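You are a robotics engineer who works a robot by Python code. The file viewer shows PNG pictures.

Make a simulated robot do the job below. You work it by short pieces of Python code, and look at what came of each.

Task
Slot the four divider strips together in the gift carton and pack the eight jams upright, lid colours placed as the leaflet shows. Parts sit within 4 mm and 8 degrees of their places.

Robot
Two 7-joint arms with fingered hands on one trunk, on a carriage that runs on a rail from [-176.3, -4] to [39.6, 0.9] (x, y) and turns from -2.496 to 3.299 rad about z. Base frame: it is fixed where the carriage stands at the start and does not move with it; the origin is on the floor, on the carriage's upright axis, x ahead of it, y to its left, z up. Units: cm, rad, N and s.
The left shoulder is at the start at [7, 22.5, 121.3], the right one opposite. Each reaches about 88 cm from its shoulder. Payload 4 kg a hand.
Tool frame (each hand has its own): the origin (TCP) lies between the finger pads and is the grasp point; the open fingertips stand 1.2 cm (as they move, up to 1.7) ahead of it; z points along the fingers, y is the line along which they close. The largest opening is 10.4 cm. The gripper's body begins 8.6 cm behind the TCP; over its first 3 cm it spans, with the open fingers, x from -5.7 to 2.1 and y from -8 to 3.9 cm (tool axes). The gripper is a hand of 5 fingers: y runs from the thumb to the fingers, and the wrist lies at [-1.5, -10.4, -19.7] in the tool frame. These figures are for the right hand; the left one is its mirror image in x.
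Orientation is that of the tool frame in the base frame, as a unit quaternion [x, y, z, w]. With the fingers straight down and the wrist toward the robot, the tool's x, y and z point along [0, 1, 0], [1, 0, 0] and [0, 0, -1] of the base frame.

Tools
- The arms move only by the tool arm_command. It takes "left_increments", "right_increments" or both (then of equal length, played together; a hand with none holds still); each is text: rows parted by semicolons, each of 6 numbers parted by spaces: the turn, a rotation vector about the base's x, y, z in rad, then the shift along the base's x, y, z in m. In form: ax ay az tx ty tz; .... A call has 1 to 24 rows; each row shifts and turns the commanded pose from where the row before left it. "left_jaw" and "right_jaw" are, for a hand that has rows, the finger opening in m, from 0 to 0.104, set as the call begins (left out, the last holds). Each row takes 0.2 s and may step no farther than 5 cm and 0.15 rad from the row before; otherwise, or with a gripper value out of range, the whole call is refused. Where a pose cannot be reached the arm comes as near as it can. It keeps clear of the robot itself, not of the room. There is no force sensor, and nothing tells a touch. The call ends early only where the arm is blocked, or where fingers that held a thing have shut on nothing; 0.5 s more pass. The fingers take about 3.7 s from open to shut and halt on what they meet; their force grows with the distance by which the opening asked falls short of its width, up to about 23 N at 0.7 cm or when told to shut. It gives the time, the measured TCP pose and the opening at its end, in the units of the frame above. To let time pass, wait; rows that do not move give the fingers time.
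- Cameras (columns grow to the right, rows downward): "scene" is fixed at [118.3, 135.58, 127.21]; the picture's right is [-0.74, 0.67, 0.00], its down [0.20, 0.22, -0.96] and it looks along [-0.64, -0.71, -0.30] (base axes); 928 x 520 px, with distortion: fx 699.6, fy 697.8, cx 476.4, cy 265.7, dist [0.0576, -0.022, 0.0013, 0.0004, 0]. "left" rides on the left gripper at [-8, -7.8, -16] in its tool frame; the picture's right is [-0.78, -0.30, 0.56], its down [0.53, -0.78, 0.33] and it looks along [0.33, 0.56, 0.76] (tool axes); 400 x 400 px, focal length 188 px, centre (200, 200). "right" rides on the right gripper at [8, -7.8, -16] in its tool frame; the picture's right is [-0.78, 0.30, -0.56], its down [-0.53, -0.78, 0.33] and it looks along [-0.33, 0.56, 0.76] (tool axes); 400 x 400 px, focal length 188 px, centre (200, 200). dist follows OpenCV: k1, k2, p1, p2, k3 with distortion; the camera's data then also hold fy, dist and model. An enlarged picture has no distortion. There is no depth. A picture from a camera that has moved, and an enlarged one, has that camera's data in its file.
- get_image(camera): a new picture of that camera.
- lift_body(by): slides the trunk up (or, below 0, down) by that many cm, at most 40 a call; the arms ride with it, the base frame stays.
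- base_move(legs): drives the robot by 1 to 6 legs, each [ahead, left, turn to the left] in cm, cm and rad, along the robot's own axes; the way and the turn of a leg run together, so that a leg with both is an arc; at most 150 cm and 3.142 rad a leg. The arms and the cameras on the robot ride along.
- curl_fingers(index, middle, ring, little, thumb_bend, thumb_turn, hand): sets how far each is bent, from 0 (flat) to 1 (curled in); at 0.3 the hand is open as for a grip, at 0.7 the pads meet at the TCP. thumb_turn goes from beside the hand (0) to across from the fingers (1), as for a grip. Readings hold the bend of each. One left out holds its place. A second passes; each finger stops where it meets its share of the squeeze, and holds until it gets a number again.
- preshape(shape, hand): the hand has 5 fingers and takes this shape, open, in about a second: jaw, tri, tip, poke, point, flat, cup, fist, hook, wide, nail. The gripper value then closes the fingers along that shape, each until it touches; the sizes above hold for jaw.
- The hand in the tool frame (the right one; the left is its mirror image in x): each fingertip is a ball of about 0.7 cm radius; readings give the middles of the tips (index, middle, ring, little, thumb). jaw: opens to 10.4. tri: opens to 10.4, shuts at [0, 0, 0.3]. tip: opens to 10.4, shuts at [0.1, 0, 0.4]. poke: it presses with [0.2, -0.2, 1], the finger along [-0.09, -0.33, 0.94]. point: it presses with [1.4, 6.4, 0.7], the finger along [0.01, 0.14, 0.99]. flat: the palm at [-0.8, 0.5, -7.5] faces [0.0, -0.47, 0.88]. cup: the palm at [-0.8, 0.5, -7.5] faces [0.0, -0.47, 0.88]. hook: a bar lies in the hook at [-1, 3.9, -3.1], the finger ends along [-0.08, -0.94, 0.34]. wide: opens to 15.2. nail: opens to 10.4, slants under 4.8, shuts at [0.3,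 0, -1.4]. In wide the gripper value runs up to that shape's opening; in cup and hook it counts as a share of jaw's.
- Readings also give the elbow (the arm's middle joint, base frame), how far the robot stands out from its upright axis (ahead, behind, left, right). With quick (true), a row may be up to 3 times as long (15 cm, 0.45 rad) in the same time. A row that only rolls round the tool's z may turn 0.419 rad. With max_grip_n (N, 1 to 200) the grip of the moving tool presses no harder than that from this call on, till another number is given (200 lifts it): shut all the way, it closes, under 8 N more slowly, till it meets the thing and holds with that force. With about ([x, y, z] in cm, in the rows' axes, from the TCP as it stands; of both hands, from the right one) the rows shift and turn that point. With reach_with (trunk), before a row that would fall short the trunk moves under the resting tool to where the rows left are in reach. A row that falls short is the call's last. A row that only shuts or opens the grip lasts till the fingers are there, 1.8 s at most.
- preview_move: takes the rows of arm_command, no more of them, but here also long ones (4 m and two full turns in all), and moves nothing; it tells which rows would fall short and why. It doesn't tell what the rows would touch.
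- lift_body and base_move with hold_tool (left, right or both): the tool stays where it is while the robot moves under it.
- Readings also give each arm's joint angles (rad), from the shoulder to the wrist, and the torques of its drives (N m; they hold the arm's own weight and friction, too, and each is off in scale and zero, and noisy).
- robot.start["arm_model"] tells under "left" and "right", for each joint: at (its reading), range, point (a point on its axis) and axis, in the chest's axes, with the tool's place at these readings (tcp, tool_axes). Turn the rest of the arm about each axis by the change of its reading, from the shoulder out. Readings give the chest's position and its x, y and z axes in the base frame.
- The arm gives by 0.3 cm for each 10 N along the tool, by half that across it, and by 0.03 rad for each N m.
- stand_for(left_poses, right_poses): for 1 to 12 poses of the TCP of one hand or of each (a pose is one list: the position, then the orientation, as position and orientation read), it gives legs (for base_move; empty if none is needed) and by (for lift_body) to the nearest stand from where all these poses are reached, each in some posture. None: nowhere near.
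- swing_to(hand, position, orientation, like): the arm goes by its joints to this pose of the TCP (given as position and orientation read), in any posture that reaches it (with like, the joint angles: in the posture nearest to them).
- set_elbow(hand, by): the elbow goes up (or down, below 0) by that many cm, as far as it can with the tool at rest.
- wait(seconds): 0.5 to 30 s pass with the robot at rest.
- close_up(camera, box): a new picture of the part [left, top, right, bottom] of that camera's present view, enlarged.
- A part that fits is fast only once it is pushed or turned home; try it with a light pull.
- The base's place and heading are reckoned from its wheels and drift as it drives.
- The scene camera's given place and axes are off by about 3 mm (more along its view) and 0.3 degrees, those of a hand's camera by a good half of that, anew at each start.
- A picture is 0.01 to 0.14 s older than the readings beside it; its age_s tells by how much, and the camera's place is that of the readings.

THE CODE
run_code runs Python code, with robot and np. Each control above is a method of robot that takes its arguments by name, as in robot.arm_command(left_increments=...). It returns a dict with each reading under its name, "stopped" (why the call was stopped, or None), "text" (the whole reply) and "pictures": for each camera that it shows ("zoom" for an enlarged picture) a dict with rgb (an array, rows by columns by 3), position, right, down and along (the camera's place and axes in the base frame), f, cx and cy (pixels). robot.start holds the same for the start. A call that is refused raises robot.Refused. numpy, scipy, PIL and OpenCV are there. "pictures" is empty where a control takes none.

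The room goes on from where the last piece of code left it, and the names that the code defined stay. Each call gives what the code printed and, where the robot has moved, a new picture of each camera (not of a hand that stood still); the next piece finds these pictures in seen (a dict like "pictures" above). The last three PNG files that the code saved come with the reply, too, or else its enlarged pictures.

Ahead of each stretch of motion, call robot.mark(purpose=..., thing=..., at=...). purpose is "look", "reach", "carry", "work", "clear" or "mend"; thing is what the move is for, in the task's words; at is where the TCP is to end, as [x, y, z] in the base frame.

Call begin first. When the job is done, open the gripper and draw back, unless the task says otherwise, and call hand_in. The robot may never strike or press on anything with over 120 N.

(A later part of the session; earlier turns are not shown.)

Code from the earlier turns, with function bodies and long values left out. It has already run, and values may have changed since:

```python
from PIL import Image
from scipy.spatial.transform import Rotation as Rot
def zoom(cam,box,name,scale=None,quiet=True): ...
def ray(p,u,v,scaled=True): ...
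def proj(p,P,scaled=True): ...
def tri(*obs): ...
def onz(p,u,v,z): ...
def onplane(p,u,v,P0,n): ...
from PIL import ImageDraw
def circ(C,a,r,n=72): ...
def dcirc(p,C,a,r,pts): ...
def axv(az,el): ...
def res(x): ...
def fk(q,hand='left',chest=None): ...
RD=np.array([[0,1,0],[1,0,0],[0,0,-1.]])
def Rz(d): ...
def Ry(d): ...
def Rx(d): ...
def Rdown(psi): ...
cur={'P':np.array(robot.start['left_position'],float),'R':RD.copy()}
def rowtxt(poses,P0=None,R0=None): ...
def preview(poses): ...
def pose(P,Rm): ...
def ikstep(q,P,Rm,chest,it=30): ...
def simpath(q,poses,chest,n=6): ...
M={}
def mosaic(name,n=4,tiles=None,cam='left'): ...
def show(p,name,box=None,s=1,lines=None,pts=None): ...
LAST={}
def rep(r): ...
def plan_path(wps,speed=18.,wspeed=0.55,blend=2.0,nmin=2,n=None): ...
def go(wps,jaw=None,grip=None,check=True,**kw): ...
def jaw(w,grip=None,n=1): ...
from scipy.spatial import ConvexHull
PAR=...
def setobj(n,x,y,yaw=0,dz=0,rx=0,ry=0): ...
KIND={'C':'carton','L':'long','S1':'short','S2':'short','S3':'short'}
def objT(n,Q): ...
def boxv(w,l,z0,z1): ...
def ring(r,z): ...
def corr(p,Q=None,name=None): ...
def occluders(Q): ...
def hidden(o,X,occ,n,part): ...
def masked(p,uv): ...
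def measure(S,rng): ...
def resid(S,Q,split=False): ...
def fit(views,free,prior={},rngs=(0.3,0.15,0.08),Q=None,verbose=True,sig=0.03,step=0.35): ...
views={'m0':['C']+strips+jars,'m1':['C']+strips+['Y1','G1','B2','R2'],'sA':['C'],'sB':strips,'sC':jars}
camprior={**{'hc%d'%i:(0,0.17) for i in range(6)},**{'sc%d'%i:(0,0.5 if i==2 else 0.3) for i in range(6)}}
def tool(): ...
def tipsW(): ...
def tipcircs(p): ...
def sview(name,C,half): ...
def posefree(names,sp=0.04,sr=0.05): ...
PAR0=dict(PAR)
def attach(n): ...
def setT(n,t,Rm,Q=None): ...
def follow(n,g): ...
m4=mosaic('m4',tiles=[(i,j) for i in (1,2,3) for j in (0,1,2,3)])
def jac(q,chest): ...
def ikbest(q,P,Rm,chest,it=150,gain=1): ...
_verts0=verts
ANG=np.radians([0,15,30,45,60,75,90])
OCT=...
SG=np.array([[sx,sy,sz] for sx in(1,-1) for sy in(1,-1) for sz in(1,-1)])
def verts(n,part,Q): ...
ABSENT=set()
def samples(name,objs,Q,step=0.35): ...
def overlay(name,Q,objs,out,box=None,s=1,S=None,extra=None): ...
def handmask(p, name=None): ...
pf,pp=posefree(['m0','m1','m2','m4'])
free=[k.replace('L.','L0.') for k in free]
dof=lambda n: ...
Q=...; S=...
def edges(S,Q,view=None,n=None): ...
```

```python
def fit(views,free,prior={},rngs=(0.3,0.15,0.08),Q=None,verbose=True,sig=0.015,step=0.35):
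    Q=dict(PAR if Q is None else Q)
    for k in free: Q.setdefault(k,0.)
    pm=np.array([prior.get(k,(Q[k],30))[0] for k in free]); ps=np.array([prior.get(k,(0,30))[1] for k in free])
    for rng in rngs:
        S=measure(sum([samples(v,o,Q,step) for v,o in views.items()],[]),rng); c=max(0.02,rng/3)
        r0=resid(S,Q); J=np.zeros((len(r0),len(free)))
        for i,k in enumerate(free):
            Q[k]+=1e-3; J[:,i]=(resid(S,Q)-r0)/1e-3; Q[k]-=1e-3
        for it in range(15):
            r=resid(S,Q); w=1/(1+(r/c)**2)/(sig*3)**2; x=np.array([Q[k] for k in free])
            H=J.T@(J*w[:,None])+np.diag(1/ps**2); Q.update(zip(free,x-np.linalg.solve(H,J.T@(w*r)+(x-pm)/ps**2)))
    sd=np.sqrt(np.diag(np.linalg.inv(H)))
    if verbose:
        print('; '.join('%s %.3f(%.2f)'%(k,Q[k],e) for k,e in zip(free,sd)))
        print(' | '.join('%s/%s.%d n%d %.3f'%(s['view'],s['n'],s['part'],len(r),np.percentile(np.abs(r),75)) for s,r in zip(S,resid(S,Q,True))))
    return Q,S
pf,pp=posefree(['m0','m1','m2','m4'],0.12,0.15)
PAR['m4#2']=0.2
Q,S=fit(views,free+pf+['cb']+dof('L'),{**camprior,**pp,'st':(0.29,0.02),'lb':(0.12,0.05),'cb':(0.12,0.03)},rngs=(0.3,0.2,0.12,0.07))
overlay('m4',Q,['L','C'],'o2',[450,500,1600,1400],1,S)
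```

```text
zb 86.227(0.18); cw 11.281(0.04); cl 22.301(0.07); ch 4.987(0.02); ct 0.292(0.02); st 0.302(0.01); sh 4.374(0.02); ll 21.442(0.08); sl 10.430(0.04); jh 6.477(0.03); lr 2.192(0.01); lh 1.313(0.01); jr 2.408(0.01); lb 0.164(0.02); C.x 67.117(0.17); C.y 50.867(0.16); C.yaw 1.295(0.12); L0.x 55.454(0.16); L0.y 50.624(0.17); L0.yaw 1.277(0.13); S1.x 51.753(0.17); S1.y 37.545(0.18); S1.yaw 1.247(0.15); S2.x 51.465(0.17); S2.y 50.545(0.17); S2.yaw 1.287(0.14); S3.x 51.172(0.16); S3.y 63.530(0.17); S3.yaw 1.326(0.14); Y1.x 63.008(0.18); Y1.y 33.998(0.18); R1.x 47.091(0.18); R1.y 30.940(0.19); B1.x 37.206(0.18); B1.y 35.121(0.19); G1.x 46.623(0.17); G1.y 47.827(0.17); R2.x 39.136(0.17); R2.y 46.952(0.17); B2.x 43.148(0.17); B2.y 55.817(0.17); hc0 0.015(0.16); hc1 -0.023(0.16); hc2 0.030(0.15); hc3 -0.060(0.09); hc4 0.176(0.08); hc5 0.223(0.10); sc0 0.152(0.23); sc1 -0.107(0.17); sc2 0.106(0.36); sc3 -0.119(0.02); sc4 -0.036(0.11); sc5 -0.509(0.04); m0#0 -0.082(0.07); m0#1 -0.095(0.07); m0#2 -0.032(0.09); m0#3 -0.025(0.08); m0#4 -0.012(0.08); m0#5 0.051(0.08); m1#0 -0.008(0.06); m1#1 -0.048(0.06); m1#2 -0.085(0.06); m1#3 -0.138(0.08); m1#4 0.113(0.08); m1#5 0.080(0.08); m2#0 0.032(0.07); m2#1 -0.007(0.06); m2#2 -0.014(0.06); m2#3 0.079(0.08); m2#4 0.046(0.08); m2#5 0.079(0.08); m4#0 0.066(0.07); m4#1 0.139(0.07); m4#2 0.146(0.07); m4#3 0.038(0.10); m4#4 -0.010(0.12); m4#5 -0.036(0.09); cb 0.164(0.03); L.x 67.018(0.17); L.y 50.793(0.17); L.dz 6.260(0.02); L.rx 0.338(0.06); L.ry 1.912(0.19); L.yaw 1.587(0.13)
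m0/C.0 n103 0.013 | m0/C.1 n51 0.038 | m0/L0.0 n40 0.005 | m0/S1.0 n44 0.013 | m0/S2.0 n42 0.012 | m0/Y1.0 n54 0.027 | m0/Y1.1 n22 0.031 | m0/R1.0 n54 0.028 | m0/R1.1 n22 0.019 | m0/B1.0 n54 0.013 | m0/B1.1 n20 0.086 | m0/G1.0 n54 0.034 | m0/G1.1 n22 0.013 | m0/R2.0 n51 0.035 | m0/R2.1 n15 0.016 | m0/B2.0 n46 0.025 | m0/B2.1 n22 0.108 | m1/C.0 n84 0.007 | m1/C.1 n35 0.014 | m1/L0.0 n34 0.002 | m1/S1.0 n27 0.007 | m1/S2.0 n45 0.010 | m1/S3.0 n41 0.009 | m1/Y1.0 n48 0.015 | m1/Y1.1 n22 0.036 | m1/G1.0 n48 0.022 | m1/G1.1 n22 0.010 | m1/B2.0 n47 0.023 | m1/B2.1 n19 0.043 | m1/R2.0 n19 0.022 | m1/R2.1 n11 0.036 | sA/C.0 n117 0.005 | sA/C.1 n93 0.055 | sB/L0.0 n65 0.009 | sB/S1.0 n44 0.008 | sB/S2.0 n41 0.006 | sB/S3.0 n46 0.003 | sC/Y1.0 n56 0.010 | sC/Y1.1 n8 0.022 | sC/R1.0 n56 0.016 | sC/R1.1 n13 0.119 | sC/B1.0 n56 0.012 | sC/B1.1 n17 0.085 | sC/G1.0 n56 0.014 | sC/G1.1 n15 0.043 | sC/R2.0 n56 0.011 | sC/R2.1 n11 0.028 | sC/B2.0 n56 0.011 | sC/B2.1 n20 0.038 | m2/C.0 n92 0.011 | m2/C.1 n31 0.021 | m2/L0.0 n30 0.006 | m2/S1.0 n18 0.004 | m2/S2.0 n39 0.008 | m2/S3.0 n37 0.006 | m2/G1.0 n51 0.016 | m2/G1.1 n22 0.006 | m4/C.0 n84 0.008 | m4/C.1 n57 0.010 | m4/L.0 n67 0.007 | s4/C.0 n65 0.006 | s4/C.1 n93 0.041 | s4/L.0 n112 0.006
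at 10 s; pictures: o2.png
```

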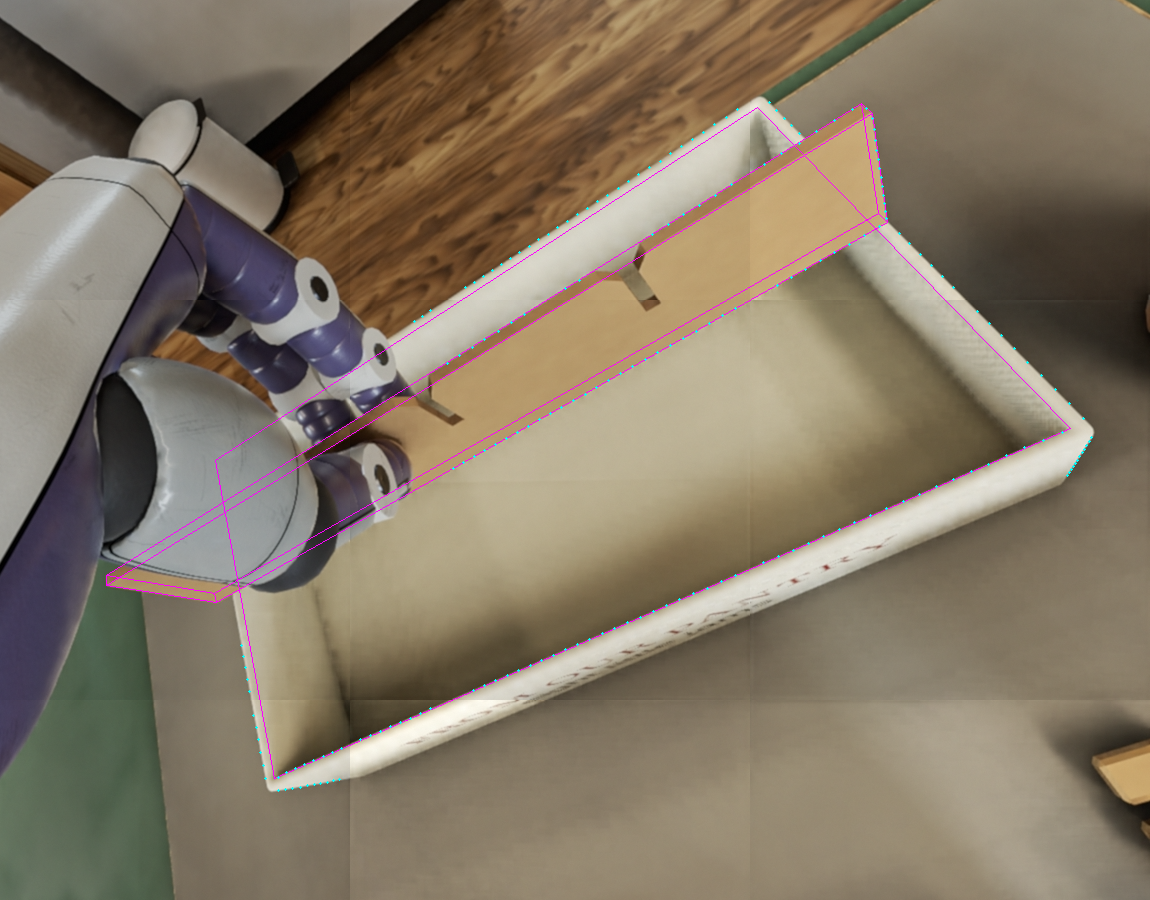

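```python
PAR.update(Q); CAL=dict(PAR)
def sync():
    cur['P'],cur['R']=tool()
g=attach('L')
r=robot.base_move(legs=[[13,0.3,0]],hold_tool='left'); rep(r); print(r['text'])
def look(name,objs,freeobjs,C,half=8.5,tiles=None,rngs=(0.45,0.25,0.12,0.07),sobjs=None,sp=0.3,sr=0.25,fr=None,prior={}):
    m=mosaic('m'+name,tiles=tiles or [(i,j) for i in (1,2,3) for j in (0,1,2,3)])
    p=sview('s'+name,C,half); handmask(p)
    return refit(name,objs,freeobjs,rngs,sobjs,sp,sr,fr,prior)
def refit(name,objs,freeobjs,rngs=(0.45,0.25,0.12,0.07),sobjs=None,sp=0.3,sr=0.25,fr=None,prior={}):
    pf,pp=posefree(['m'+name],sp,sr)
    f=sum([dof(n) if KIND[n]!='jar' else dof(n)[:5] for n in freeobjs],[])+(fr or [])
    pr={k:(PAR[k],0.5 if k.split('.')[-1] in('x','y','dz') else 3) for k in f}
    return fit({'m'+name:objs,'s'+name:objs if sobjs is None else sobjs},f+pf,{**pp,**pr,**prior},rngs=rngs)
CF=['C.x','C.y','C.yaw']
Q,S=look('5',['C','L'],['L'],[67,51,91.5])
overlay('s5',Q,['L','C'],'o1',s=1.1,S=S)
overlay('m5',Q,['L','C'],'o2',[450,500,1600,1400],0.9,S)
```

```text
t 14.1 stopped None P [67.51, 52.89, 95.93] dP [ 0.26 -0.01  0.03] dR deg [ 0.04  0.16 -0.14] w 0.0 elbow [29.99, 52.54, 134.04] chestz 121.36
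   q [-0.539, 2.068, -0.105, 1.642, 1.932, -0.211, 0.15] 
   tips [[-0.74, 0.5, 0.4], [0.86, 0.54, 0.43], [2.48, -0.35, -6.48], [3.73, -0.47, -7.16], [0.13, -0.87, 0.33]] bend [0.7, 0.7, 1.0, 1.0, 0.7, 1.0]
t: 14.1
left_position: [67.51, 52.89, 95.93]
left_orientation: [0.699, 0.715, 0.018, 0.017]
left_gripper_width: 0.0
left_shape: tri
left_bend: [0.7, 0.7, 1.0, 1.0, 0.7, 1.0]
left_fingertips: [[-0.74, 0.5, 0.4], [0.86, 0.54, 0.43], [2.48, -0.35, -6.48], [3.73, -0.47, -7.16], [0.13, -0.87, 0.33]]
left_joint angles: [-0.539, 2.068, -0.105, 1.642, 1.932, -0.211, 0.15]
left_joint torques: [11.63, 11.45, 5.45, -4.14, 0.04, 0.82, -0.08]
left_elbow: [29.99, 52.54, 134.04]
right_position: [75.41, 6.0, 113.48]
right_orientation: [0.708, 0.707, 0.0, 0.001]
right_gripper_width: 10.36
right_shape: jaw
right_bend: [0.3, 0.3, 0.3, 0.3, 0.3, 0.97]
right_fingertips: [[0.62, 5.77, 0.33], [-1.13, 5.9, 0.41], [-2.81, 5.94, 0.02], [-4.4, 5.77, -1.9], [-0.03, -5.91, 0.12]]
right_joint angles: [1.689, 0.124, -1.374, 1.375, -2.107, 1.58, -1.946]
right_joint torques: [21.82, 1.45, 7.35, -1.12, -0.84, -0.05, -0.06]
right_elbow: [54.34, -24.23, 125.7]
trunk travel left (down, up): [-70.8, 23.2]
robot x, y, heading: [13.14, 0.22, 0.001]
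stands out: [69.9, 211.8, 60.1, 31.6]
chest position: [13.17, 0.4, 121.36]
chest axes: [[1.0, -0.0014, -0.0002], [0.0014, 1.0, -0.0002], [0.0002, 0.0002, 1.0]]
L.x 67.307(0.01); L.y 50.774(0.02); L.dz 6.212(0.01); L.rx 0.406(0.05); L.ry 1.297(0.17); L.yaw 1.055(0.05); m5#0 0.006(0.06); m5#1 -0.022(0.03); m5#2 -0.093(0.02); m5#3 0.175(0.08); m5#4 -0.100(0.13); m5#5 -0.031(0.05)
m5/C.0 n85 0.006 | m5/C.1 n58 0.010 | m5/L.0 n68 0.006 | s5/C.0 n66 0.008 | s5/C.1 n93 0.037 | s5/L.0 n111 0.006
at 14 s; pictures: scene, right, o1.png, o2.png
```

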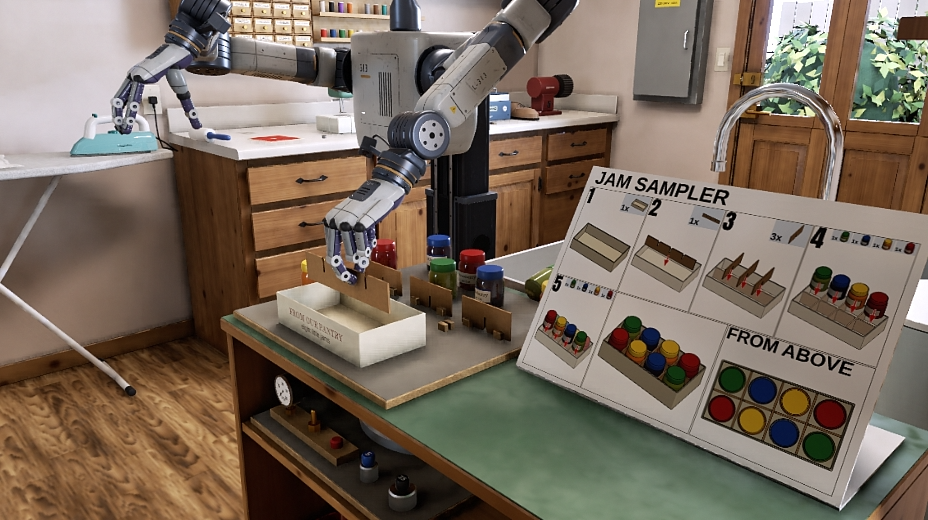

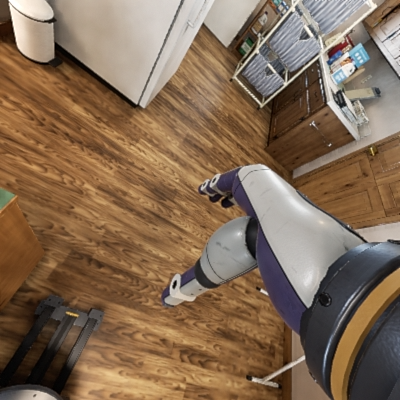

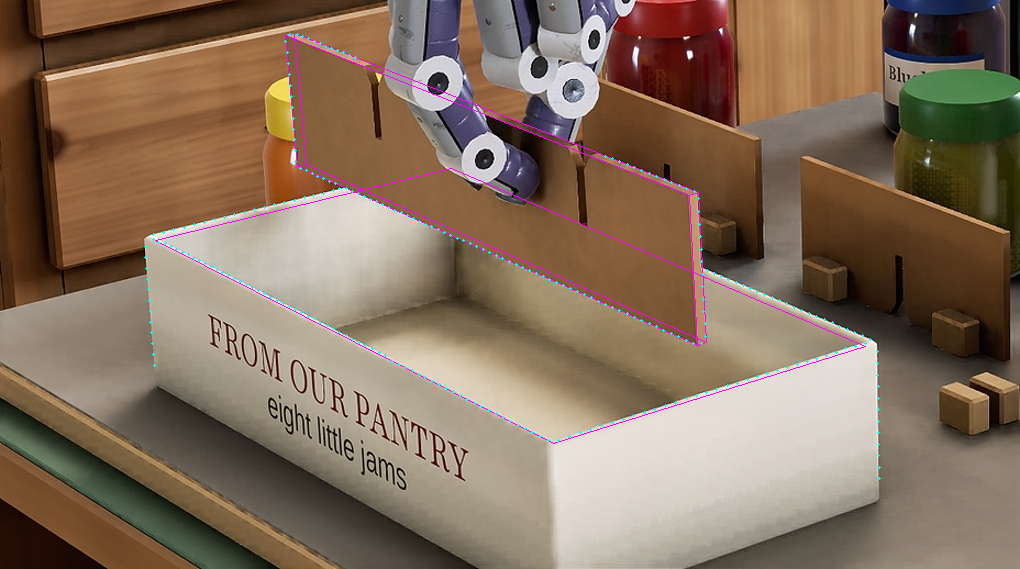

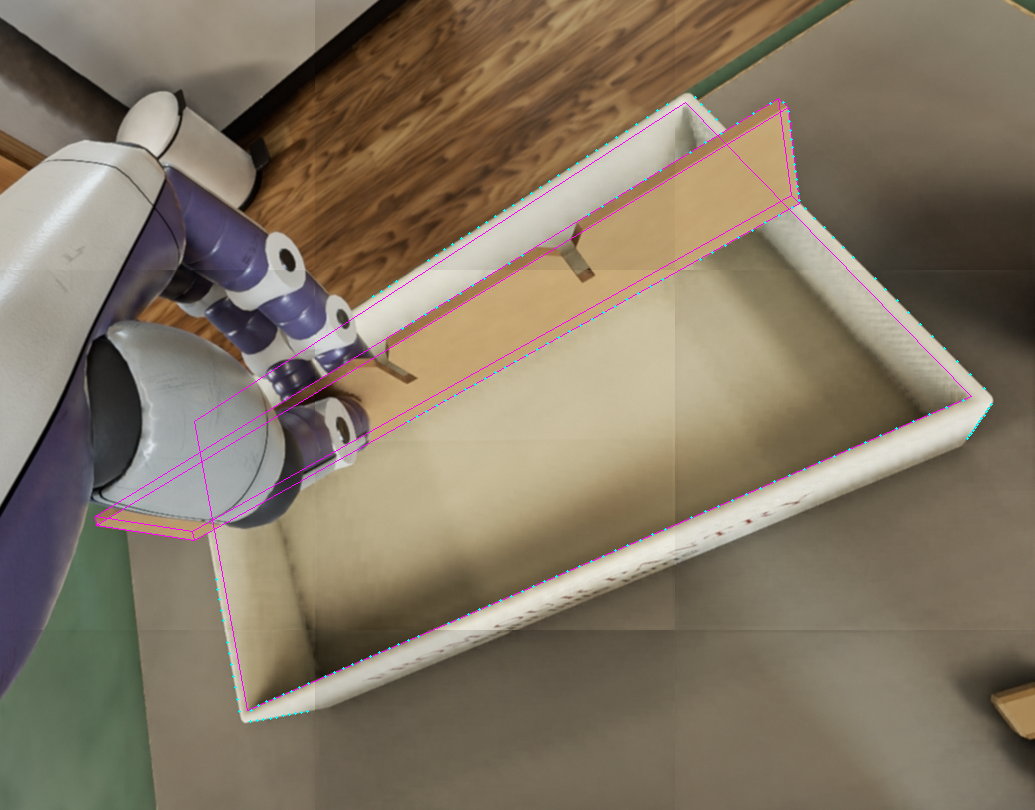

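```python
PAR.update(Q)
cur['P']=np.array(LAST['left_position'],float)
tC,RC=objT('C',PAR)
for uv in [(766.7,1096.7),(798.3,1220)]:
    print('floor',onplane(corr(m4,PAR,'m4'),*uv,tC+RC@[0,10.85,0],RC[:,1])-tC)
def target(n,t,Rt,Q=None):
    Q=PAR if Q is None else Q
    t0,R0_=objT(n,Q); D=Rt@R0_.T
    return np.array(t)+D@(cur['P']-t0),D@cur['R']
def inC(x,y,z):
    tC,RC=objT('C',PAR); return tC+RC@np.array([x,y,z],float)
def relC(n,Q=None):
    Q=PAR if Q is None else Q
    tC,RC=objT('C',Q);t,Rm=objT(n,Q); return np.round(RC.T@(t-tC),3),np.round(Rot.from_matrix(RC.T@Rm).as_euler('xyz',degrees=True),2)
g=attach('L')
w=[target('L',inC(0,0,5.6),RC),target('L',inC(0,0,1.2),RC)]
print(w)
r=go(w,speed=4,wspeed=0.1,blend=0.2)
follow('L',g)
Q,S=look('6',['C','L'],['L'],[67,51,90],fr=CF)
print(relC('L',Q))
overlay('s6',Q,['L','C'],'o1',s=1.1,S=S)
overlay('m6',Q,['L','C'],'o2',[450,400,1600,1400],0.8,S)
```

```text
floor [ 0.218 10.858  0.389]
floor [-4.168 10.759  0.318]
[(array([67.231, 53.006, 95.308]), array([[-0.029,  0.997,  0.075],
       [ 1.   ,  0.03 , -0.005],
       [-0.007,  0.075, -0.997]])), (array([67.231, 53.006, 90.908]), array([[-0.029,  0.997,  0.075],
       [ 1.   ,  0.03 , -0.005],
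       [-0.007,  0.075, -0.997]]))]
t 16.2 stopped None P [67.05, 52.94, 90.78] dP [-0.18 -0.07 -0.13] dR deg [ 0.04  0.25 -0.4 ] w 0.0 elbow [32.69, 52.56, 132.59] chestz 121.36
   q [-0.721, 2.086, -0.087, 1.614, 1.892, -0.037, 0.213] 
   tips [[-0.74, 0.5, 0.4], [0.86, 0.54, 0.43], [2.48, -0.35, -6.48], [3.73, -0.47, -7.16], [0.13, -0.87, 0.33]] bend [0.7, 0.7, 1.0, 1.0, 0.7, 1.0]
L.x 67.115(0.01); L.y 50.887(0.02); L.dz 1.042(0.01); L.rx 0.066(0.09); L.ry 0.291(0.23); L.yaw 1.073(0.09); C.x 67.107(0.01); C.y 50.862(0.01); C.yaw 1.282(0.05); m6#0 -0.030(0.06); m6#1 0.103(0.03); m6#2 -0.036(0.01); m6#3 0.142(0.08); m6#4 -0.106(0.14); m6#5 -0.040(0.06)
m6/C.0 n95 0.005 | m6/C.1 n59 0.009 | m6/L.0 n64 0.007 | s6/C.0 n75 0.007 | s6/C.1 n93 0.007 | s6/L.0 n39 0.036
(array([0.008, 0.024, 1.042]), array([ 0.07,  0.29, -0.21]))
at 16 s; pictures: scene, left, o1.png, o2.png
```

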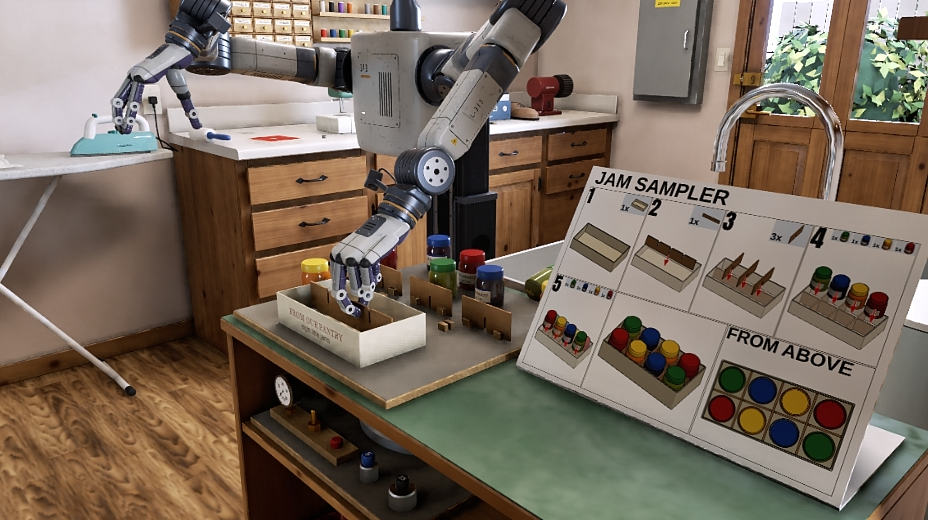

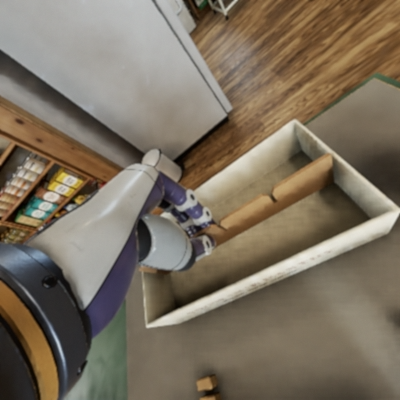

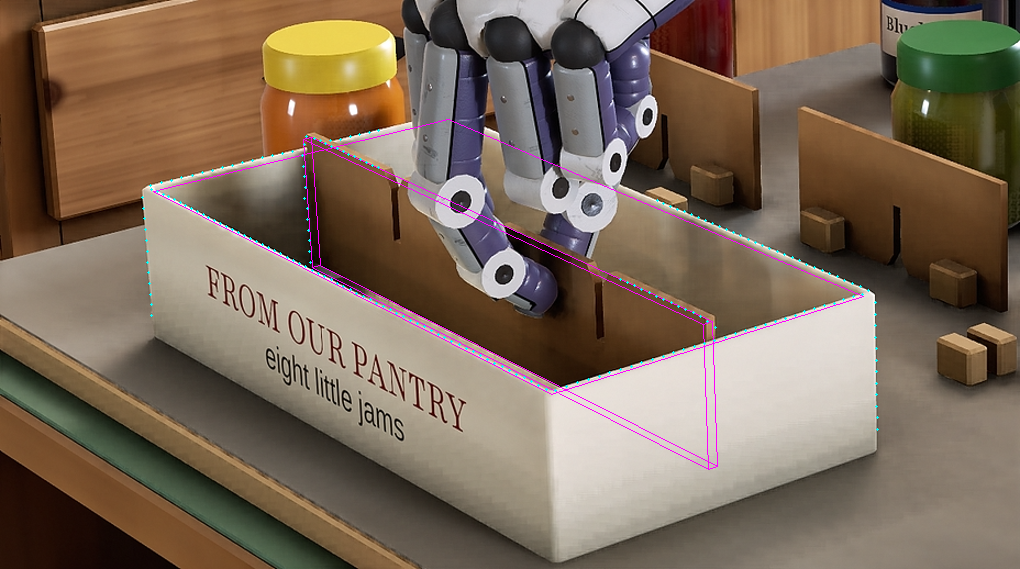

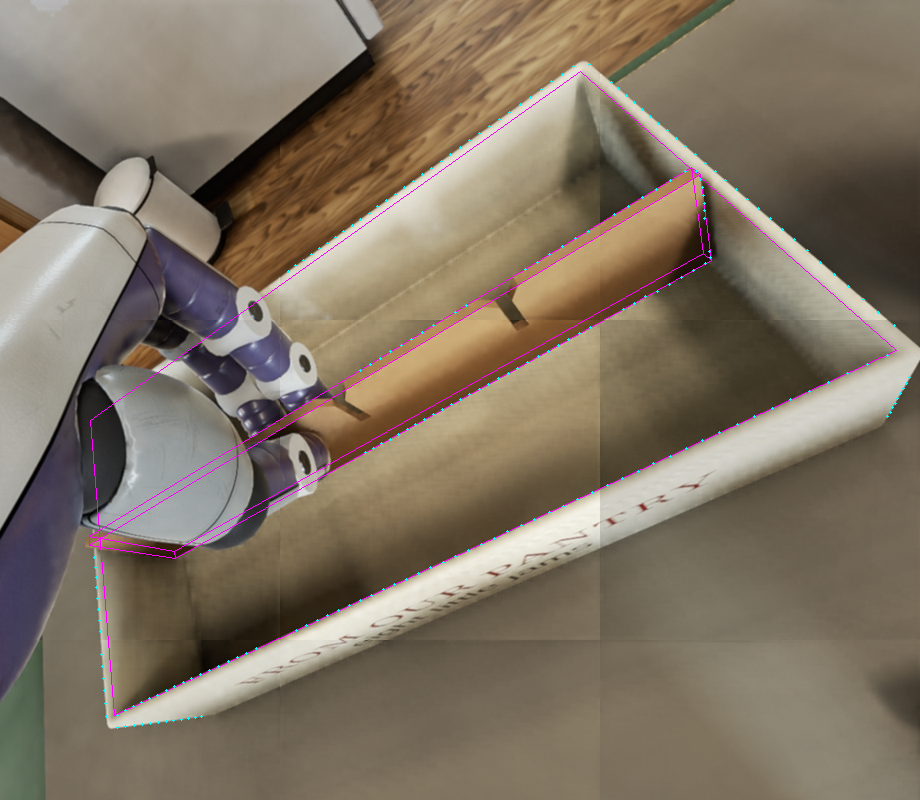

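```python
for k in CF: Q[k]=PAR[k]
PAR.update(Q)
g=attach('L')
r=go([(cur['P']+[0,0,-0.76],cur['R'])],speed=3)
follow('L',g)
Q,S=look('7',['C','L'],['L'],[67,51,90],rngs=(0.2,0.12,0.07),prior={'L.ry':(0.3,1)})
print(relC('L',Q))
overlay('m7',Q,['L','C'],'o2',[450,400,1600,1400],0.8,S)
```

```text
t 17.4 stopped None P [67.18, 52.76, 90.17] dP [-0.05 -0.25  0.02] dR deg [ 0.04  0.25 -0.4 ] w 0.0 elbow [33.45, 52.07, 132.61] chestz 121.36
   q [-0.754, 2.1, -0.082, 1.607, 1.895, -0.012, 0.225] 
   tips [[-0.74, 0.5, 0.4], [0.86, 0.54, 0.43], [2.48, -0.35, -6.48], [3.73, -0.47, -7.16], [0.13, -0.87, 0.33]] bend [0.7, 0.7, 1.0, 1.0, 0.7, 1.0]
L.x 66.936(0.08); L.y 50.883(0.50); L.dz 0.224(0.01); L.rx 0.018(0.12); L.ry 0.246(0.99); L.yaw 1.111(0.16); m7#0 0.102(0.06); m7#1 0.160(0.03); m7#2 -0.055(0.01); m7#3 0.099(0.07); m7#4 -0.037(0.14); m7#5 -0.055(0.05)
m7/C.0 n90 0.004 | m7/C.1 n58 0.006 | m7/L.0 n22 0.003 | s7/C.0 n77 0.008 | s7/C.1 n93 0.008 | s7/L.0 n22 0.005
(array([-0.181,  0.02 ,  0.224]), array([ 0.02,  0.25, -0.18]))
at 17 s; pictures: scene, left, o2.png
```

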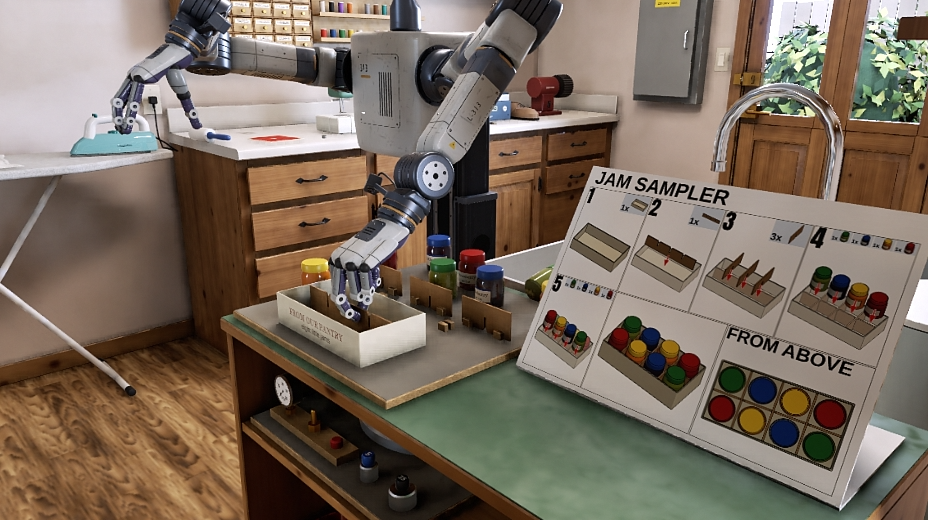

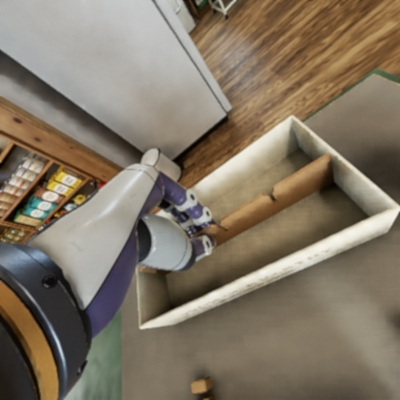

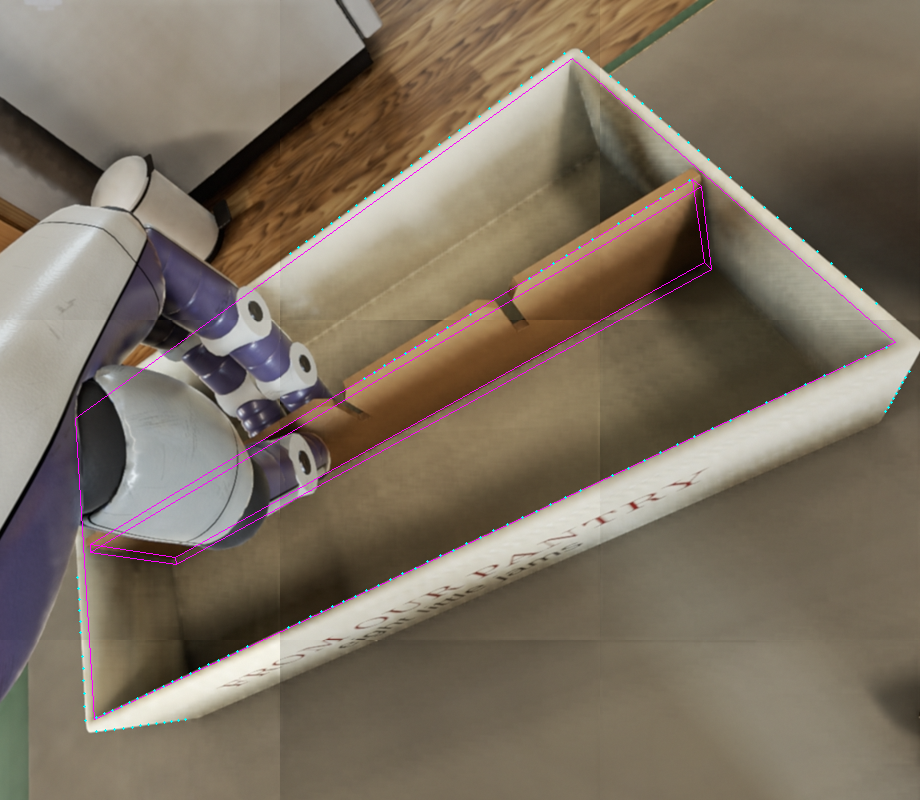

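```python
def hidden(o,X,occ,n,part):
    h=np.zeros(len(X),bool); D=X-o
    for m,pp,E in occ:
        if m==n and (pp is None or pp==part or part==0): continue
        a=D@E[:,:3].T; b=-(E[:,:3]@o+E[:,3])+(-0.03 if m=='C' else 0.08)
        with np.errstate(divide='ignore',invalid='ignore'): t=b/a
        t0=np.where(a<0,t,-1e9).max(1); t1=np.where(a>0,t,1e9).min(1)
        h|=(t0<t1)&(t0<1)&(t1>0)
    return h
def samples(name,objs,Q,step=0.35):
    p=corr(M[name],Q,name); ab=p.get('absent',ABSENT); occ=[o for o in occluders(Q) if o[0] not in ab]; out=[]
    for n in objs:
        k=KIND[n]
        for part in ((0,1) if k in('carton','jar') else (0,)):
            V=verts(n,part,Q); uv=proj(p,V,False)
            if ((V-p['position'])@p['along']).min()<2: continue
            if k=='carton' and part==1:
                c=V.mean(0); E=[]
                for i,j in ((0,1),(1,2),(2,3),(3,0)):
                    o=((V[i]+V[j])/2-c)[:2];o/=np.linalg.norm(o); d=p['position']-V[i]
                    if o@d[:2]>0.3: a=4*np.abs(ANG-np.arctan2(o@d[:2],d[2])).argmin(); E.append((i+a,j+a))
            else:
                h=ConvexHull(uv).vertices; E=list(zip(h,np.roll(h,-1)))
                if (k=='jar' and part==1) or k=='carton': E=[(i,j) for i,j in E if np.linalg.norm(V[i]-V[j])>2]
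                if k in('long','short'): E=list(set(tuple(sorted(e)) for e in E+[(5,6),(4,7)]))
            I=[];J=[];T=[]
            for i,j in E:
                m=max(1,int(np.linalg.norm(V[i]-V[j])/step))
                for t in (np.arange(m)+.5)/m: I.append(i);J.append(j);T.append(t)
            if not I: continue
            I,J,T=map(np.array,(I,J,T)); X=V[I]+(V[J]-V[I])*T[:,None]; x=proj(p,X,False)
            ok=~hidden(p['position'],X,occ,n,part)&~masked(p,x)
            t,Rm=objT(n,Q); loc=(X-t)@Rm
            if k=='long': ok&=~((loc[:,2]>2)&(np.abs((loc[:,1]+2.75)%5.5-2.75)<0.75)&(np.abs(loc[:,1])<8))
            if k=='short': ok&=~((loc[:,2]<2)&(np.abs(loc[:,1])<0.75))
            if k in('long','short') and Q[n+'.dz']<1.0 and Q[n+'.x']<60: ok&=loc[:,2]>1.3
            if k=='carton': ok&=loc[:,2]>0.4
            tg=uv[J]-uv[I]; tg/=np.linalg.norm(tg,axis=1)[:,None]+1e-9
            if ok.any(): out.append(dict(view=name,n=n,part=part,I=I[ok],J=J[ok],T=T[ok],x=x[ok],tg=tg[ok],k=((X-p['position'])@p['along']/p['f'])[ok]))
    return out
def camT(name,Q):
    p=corr(M[name],Q,name); return p['position'],np.array([p['right'],p['down'],p['along']]).T
Q7=dict(Q); PAR.update({k:v for k,v in Q.items() if '#' in k})
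Q6=dict(PAR); Q6['L.dz']+=0.76
t,Rm=objT('L',Q6); c6,A6=camT('m6',PAR); c7,A7=camT('m7',PAR); D=A7@A6.T
print('camera moved',c7-c6,np.degrees(Rot.from_matrix(D).as_rotvec()))
setT('L',c7+D@(t-c6),D@Rm); print(relC('L'))
Q,S=refit('7',['C','L'],['L'],rngs=(0.12,0.1,0.07))
print(relC('L',Q))
overlay('m7',Q,['L','C'],'o2',[750,500,1450,1100],1.5,S)
```

```text
camera moved [ 0.034 -0.131 -0.674] [-0.022  0.015  0.044]
(array([ 0.02 , -0.112,  0.365]), array([ 0.04,  0.31, -0.18]))
L.x 67.132(0.01); L.y 50.768(0.01); L.dz 0.371(0.01); L.rx 0.050(0.08); L.ry 0.531(0.20); L.yaw 1.054(0.08); m7#0 0.097(0.06); m7#1 0.158(0.03); m7#2 -0.054(0.01); m7#3 0.094(0.07); m7#4 -0.025(0.14); m7#5 -0.055(0.05)
m7/C.0 n90 0.003 | m7/C.1 n58 0.007 | m7/L.0 n91 0.007 | s7/C.0 n77 0.008 | s7/C.1 n93 0.008 | s7/L.0 n40 0.036
(array([ 0.013, -0.099,  0.371]), array([ 0.05,  0.53, -0.24]))
at 17 s; pictures: o2.png
```

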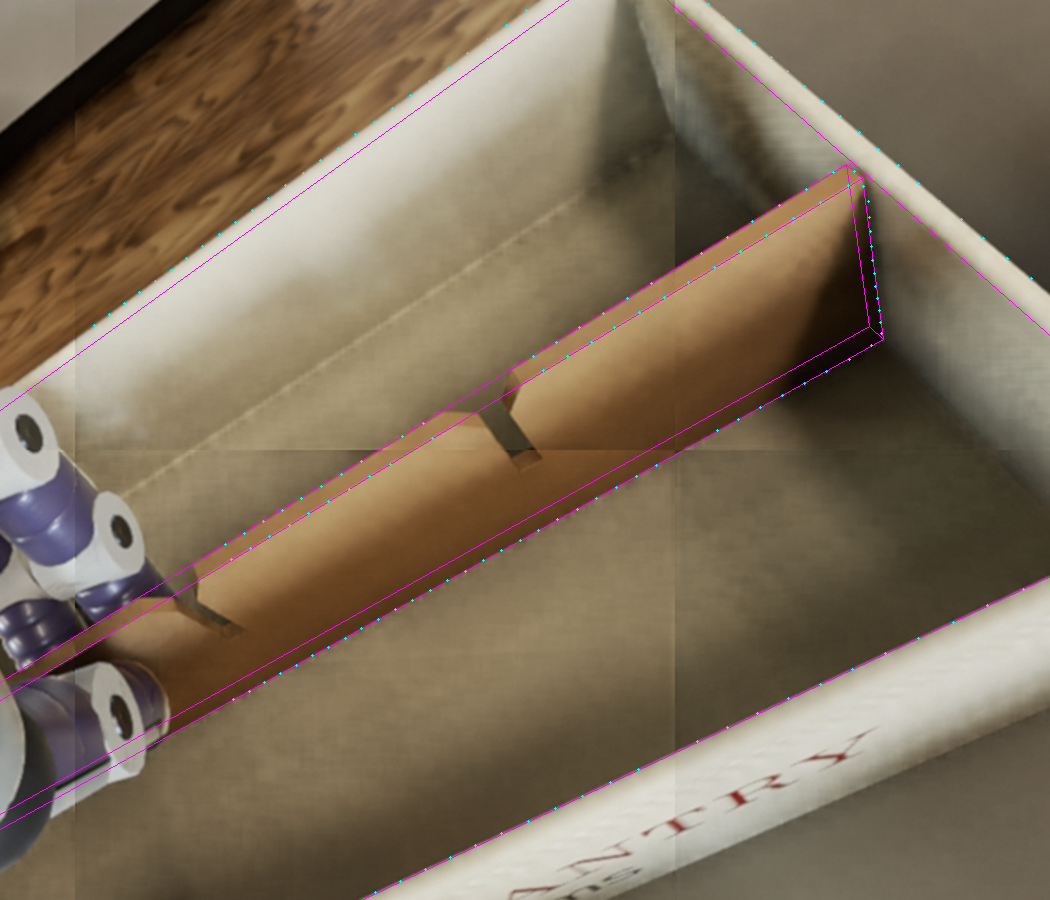

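```python
PAR.update(Q)
robot.mark(purpose='clear',thing='long divider strip',at=[67.2,52.9,106])
r=jaw(1.5)
PAR['L.dz']=0.3
Q,S=look('8',['C','L'],['L'],[67,51,90],rngs=(0.15,0.1,0.07))
print(relC('L',Q))
overlay('m8',Q,['L','C'],'o2',[750,500,1450,1100],1.3,S)
```

```text
t 18.8 stopped None P [67.19, 52.77, 90.19] dP [-0.04 -0.24  0.04] dR deg [ 0.04  0.25 -0.4 ] w 1.47 elbow [33.45, 52.07, 132.61] chestz 121.36
   q [-0.754, 2.1, -0.082, 1.607, 1.895, -0.012, 0.223] 
   tips [[-0.83, 1.4, 0.41], [0.88, 1.41, 0.39], [2.52, -0.56, -6.0], [3.58, -0.79, -6.36], [0.05, -1.47, 0.33]] bend [0.65, 0.64, 0.97, 0.97, 0.64, 1.0]
L.x 67.180(0.02); L.y 50.791(0.01); L.dz 0.384(0.01); L.rx -0.010(0.07); L.ry -0.006(0.22); L.yaw 0.414(0.08); m8#0 0.135(0.07); m8#1 0.122(0.03); m8#2 -0.031(0.01); m8#3 0.091(0.08); m8#4 -0.038(0.18); m8#5 -0.042(0.05)
m8/C.0 n82 0.006 | m8/C.1 n54 0.011 | m8/L.0 n89 0.010 | s8/C.0 n75 0.008 | s8/C.1 n79 0.008 | s8/L.0 n54 0.008
(array([ 0.062, -0.077,  0.384]), array([-0.01, -0.01, -0.88]))
at 19 s; pictures: scene, left, o2.png
```

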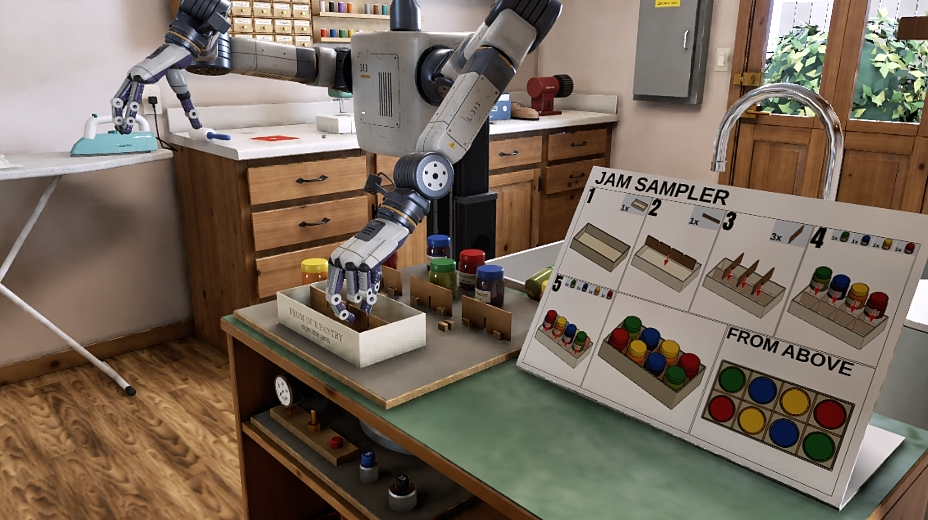

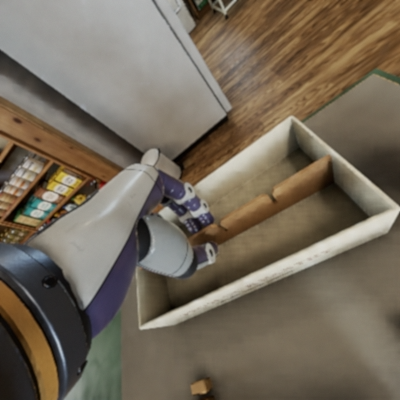

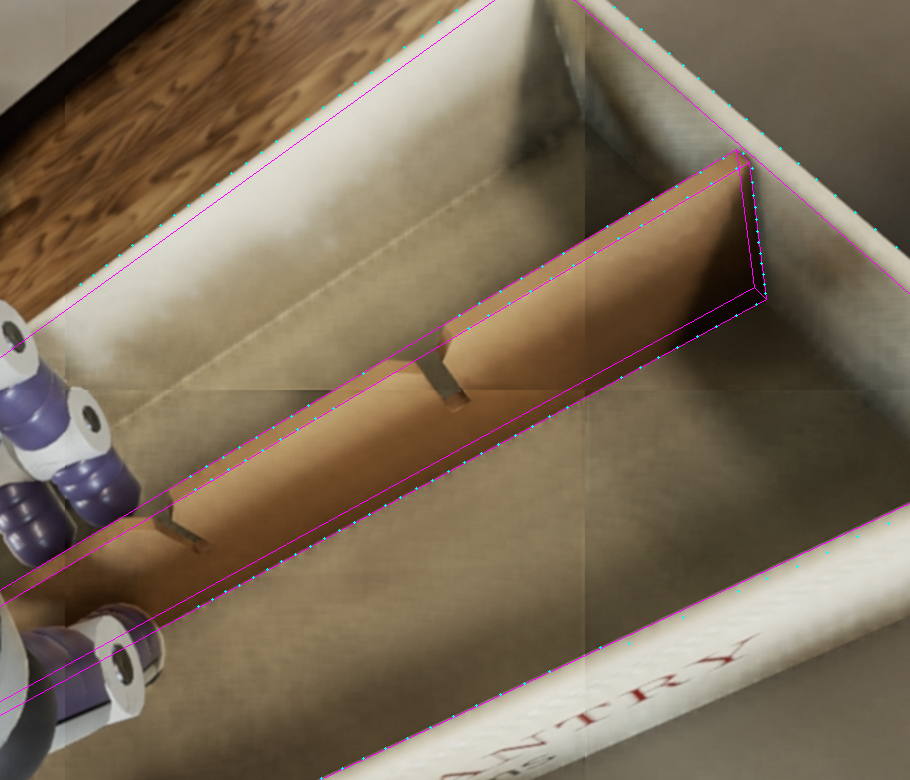

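```python
PAR.update(Q); FLOOR=0.385
RS=Rz(1.3)@Ry(-4)@RD
ch=np.array([13.17,0.4,138.4])
q0=np.array(LAST['left_joint angles'])
q1,e,pts=ikbest([-0.5,0.7,0.3,2.1,0.5,-0.9,0.1],[51.75,40,98],RS,ch)
print(q1,e,pts[3])
for f in np.linspace(0,1,11):
    P,T,pts,_=jac(q0+(q1-q0)*f,ch); print(round(f,1),np.round(P,1),np.round(T[:,2],2),'wrist',np.round(pts[5],1),'elbow',np.round(pts[3],1))
```

```text
[-0.505  0.57   0.361  2.168  0.611 -1.037  0.093] 7.105427357601002e-16 [  8.141  41.85  112.792]
0.0 [ 67.1  53.1 107.3] [ 0.07 -0.   -1.  ] wrist [ 55.3  54.4 126.2] elbow [ 33.3  52.3 149.4]
0.1 [ 63.5  51.4 104.4] [ 0.01 -0.05 -1.  ] wrist [ 52.8  54.1 123.9] elbow [ 29.9  54.5 146.3]
0.2 [ 60.5  49.4 102.2] [-0.02 -0.09 -1.  ] wrist [ 50.7  53.3 121.9] elbow [ 26.6  56.  142.9]
0.3 [ 58.1  47.3 100.5] [-0.04 -0.12 -0.99] wrist [ 48.8  52.2 120.2] elbow [ 23.3  56.8 139.1]
0.4 [56.4 45.3 99.2] [-0.05 -0.13 -0.99] wrist [ 47.1  50.8 118.8] elbow [ 20.2  56.8 135.1]
0.5 [55.1 43.5 98.4] [-0.03 -0.13 -0.99] wrist [ 45.7  49.2 117.9] elbow [ 17.3  56.  131. ]
0.6 [54.2 42.  97.9] [-0.01 -0.12 -0.99] wrist [ 44.4  47.6 117.2] elbow [ 14.7  54.5 127. ]
0.7 [53.6 40.9 97.7] [ 0.02 -0.1  -1.  ] wrist [ 43.2  45.9 116.8] elbow [ 12.4  52.3 123. ]
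0.8 [53.2 40.3 97.7] [ 0.04 -0.07 -1.  ] wrist [ 42.1  44.3 116.7] elbow [ 10.6  49.4 119.2]
0.9 [52.6 40.  97.8] [ 0.06 -0.03 -1.  ] wrist [ 41.   42.7 116.8] elbow [  9.1  45.9 115.8]
1.0 [51.8 40.  98. ] [ 0.07  0.   -1.  ] wrist [ 39.9  41.2 117. ] elbow [  8.1  41.9 112.8]
at 19 s; pictures: none, as the robot has not moved
```

```python
r=robot.lift_body(by=17); cur['P']=cur['P']+[0,0,17]; rep(r)
robot.mark(purpose='reach',thing='first short divider strip',at=[51.8,39.95,89.8])
r=robot.swing_to(hand='left',position=[51.8,39.95,98],orientation=list(Rot.from_matrix(RS).as_quat()),like=[float(v) for v in q1])
cur['P'],cur['R']=np.array([51.8,39.95,98]),RS; rep(r)
Q,S=look('9',['C','L','S1','S2','Y1'],[],[58,47,90],half=10,rngs=(0.3,0.15,0.07),fr=['L.x','L.yaw','L.y'])
overlay('m9',Q,['L','C','S1','S2','S3','Y1','R1','G1'],'o2',[400,300,1600,1600],0.8,S)
```

```text
t 21.4 stopped None P [67.24, 52.94, 107.01] dP [ 0.01 -0.07 -0.14] dR deg [ 0.04  0.25 -0.4 ] w 1.47 elbow [33.53, 52.2, 149.37] chestz 138.25
   q [-0.756, 2.103, -0.086, 1.607, 2.119, -0.007, 0.002] 
   tips [[-0.83, 1.4, 0.41], [0.88, 1.41, 0.39], [2.54, -0.67, -5.74], [3.62, -0.85, -6.11], [0.05, -1.47, 0.33]] bend [0.65, 0.64, 0.95, 0.96, 0.64, 1.0]
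t 24.8 stopped None P [51.78, 39.92, 97.94] dP [-0.02 -0.03 -0.06] dR deg [ 0.03 -0.13  0.24] w 1.47 elbow [8.34, 42.38, 112.9] chestz 138.23
   q [-0.513, 0.581, 0.363, 2.173, 0.609, -1.033, 0.108] 
   tips [[-0.83, 1.4, 0.41], [0.88, 1.41, 0.39], [2.54, -0.67, -5.74], [3.62, -0.85, -6.11], [0.05, -1.47, 0.33]] bend [0.65, 0.64, 0.95, 0.96, 0.64, 1.0]
L.x 67.179(0.01); L.yaw 0.418(0.06); L.y 50.788(0.04); m9#0 0.021(0.05); m9#1 0.006(0.04); m9#2 -0.054(0.02); m9#3 0.072(0.06); m9#4 0.126(0.08); m9#5 0.044(0.05)
m9/C.0 n26 0.011 | m9/C.1 n26 0.055 | m9/L.0 n15 0.021 | m9/S1.0 n68 0.017 | m9/S2.0 n35 0.017 | m9/Y1.0 n56 0.016 | m9/Y1.1 n22 0.027 | s9/C.0 n117 0.009 | s9/C.1 n93 0.016 | s9/L.0 n108 0.008 | s9/S1.0 n75 0.011 | s9/S2.0 n74 0.010 | s9/Y1.0 n56 0.010 | s9/Y1.1 n9 0.031
at 25 s; pictures: scene, right, left, o2.png
```

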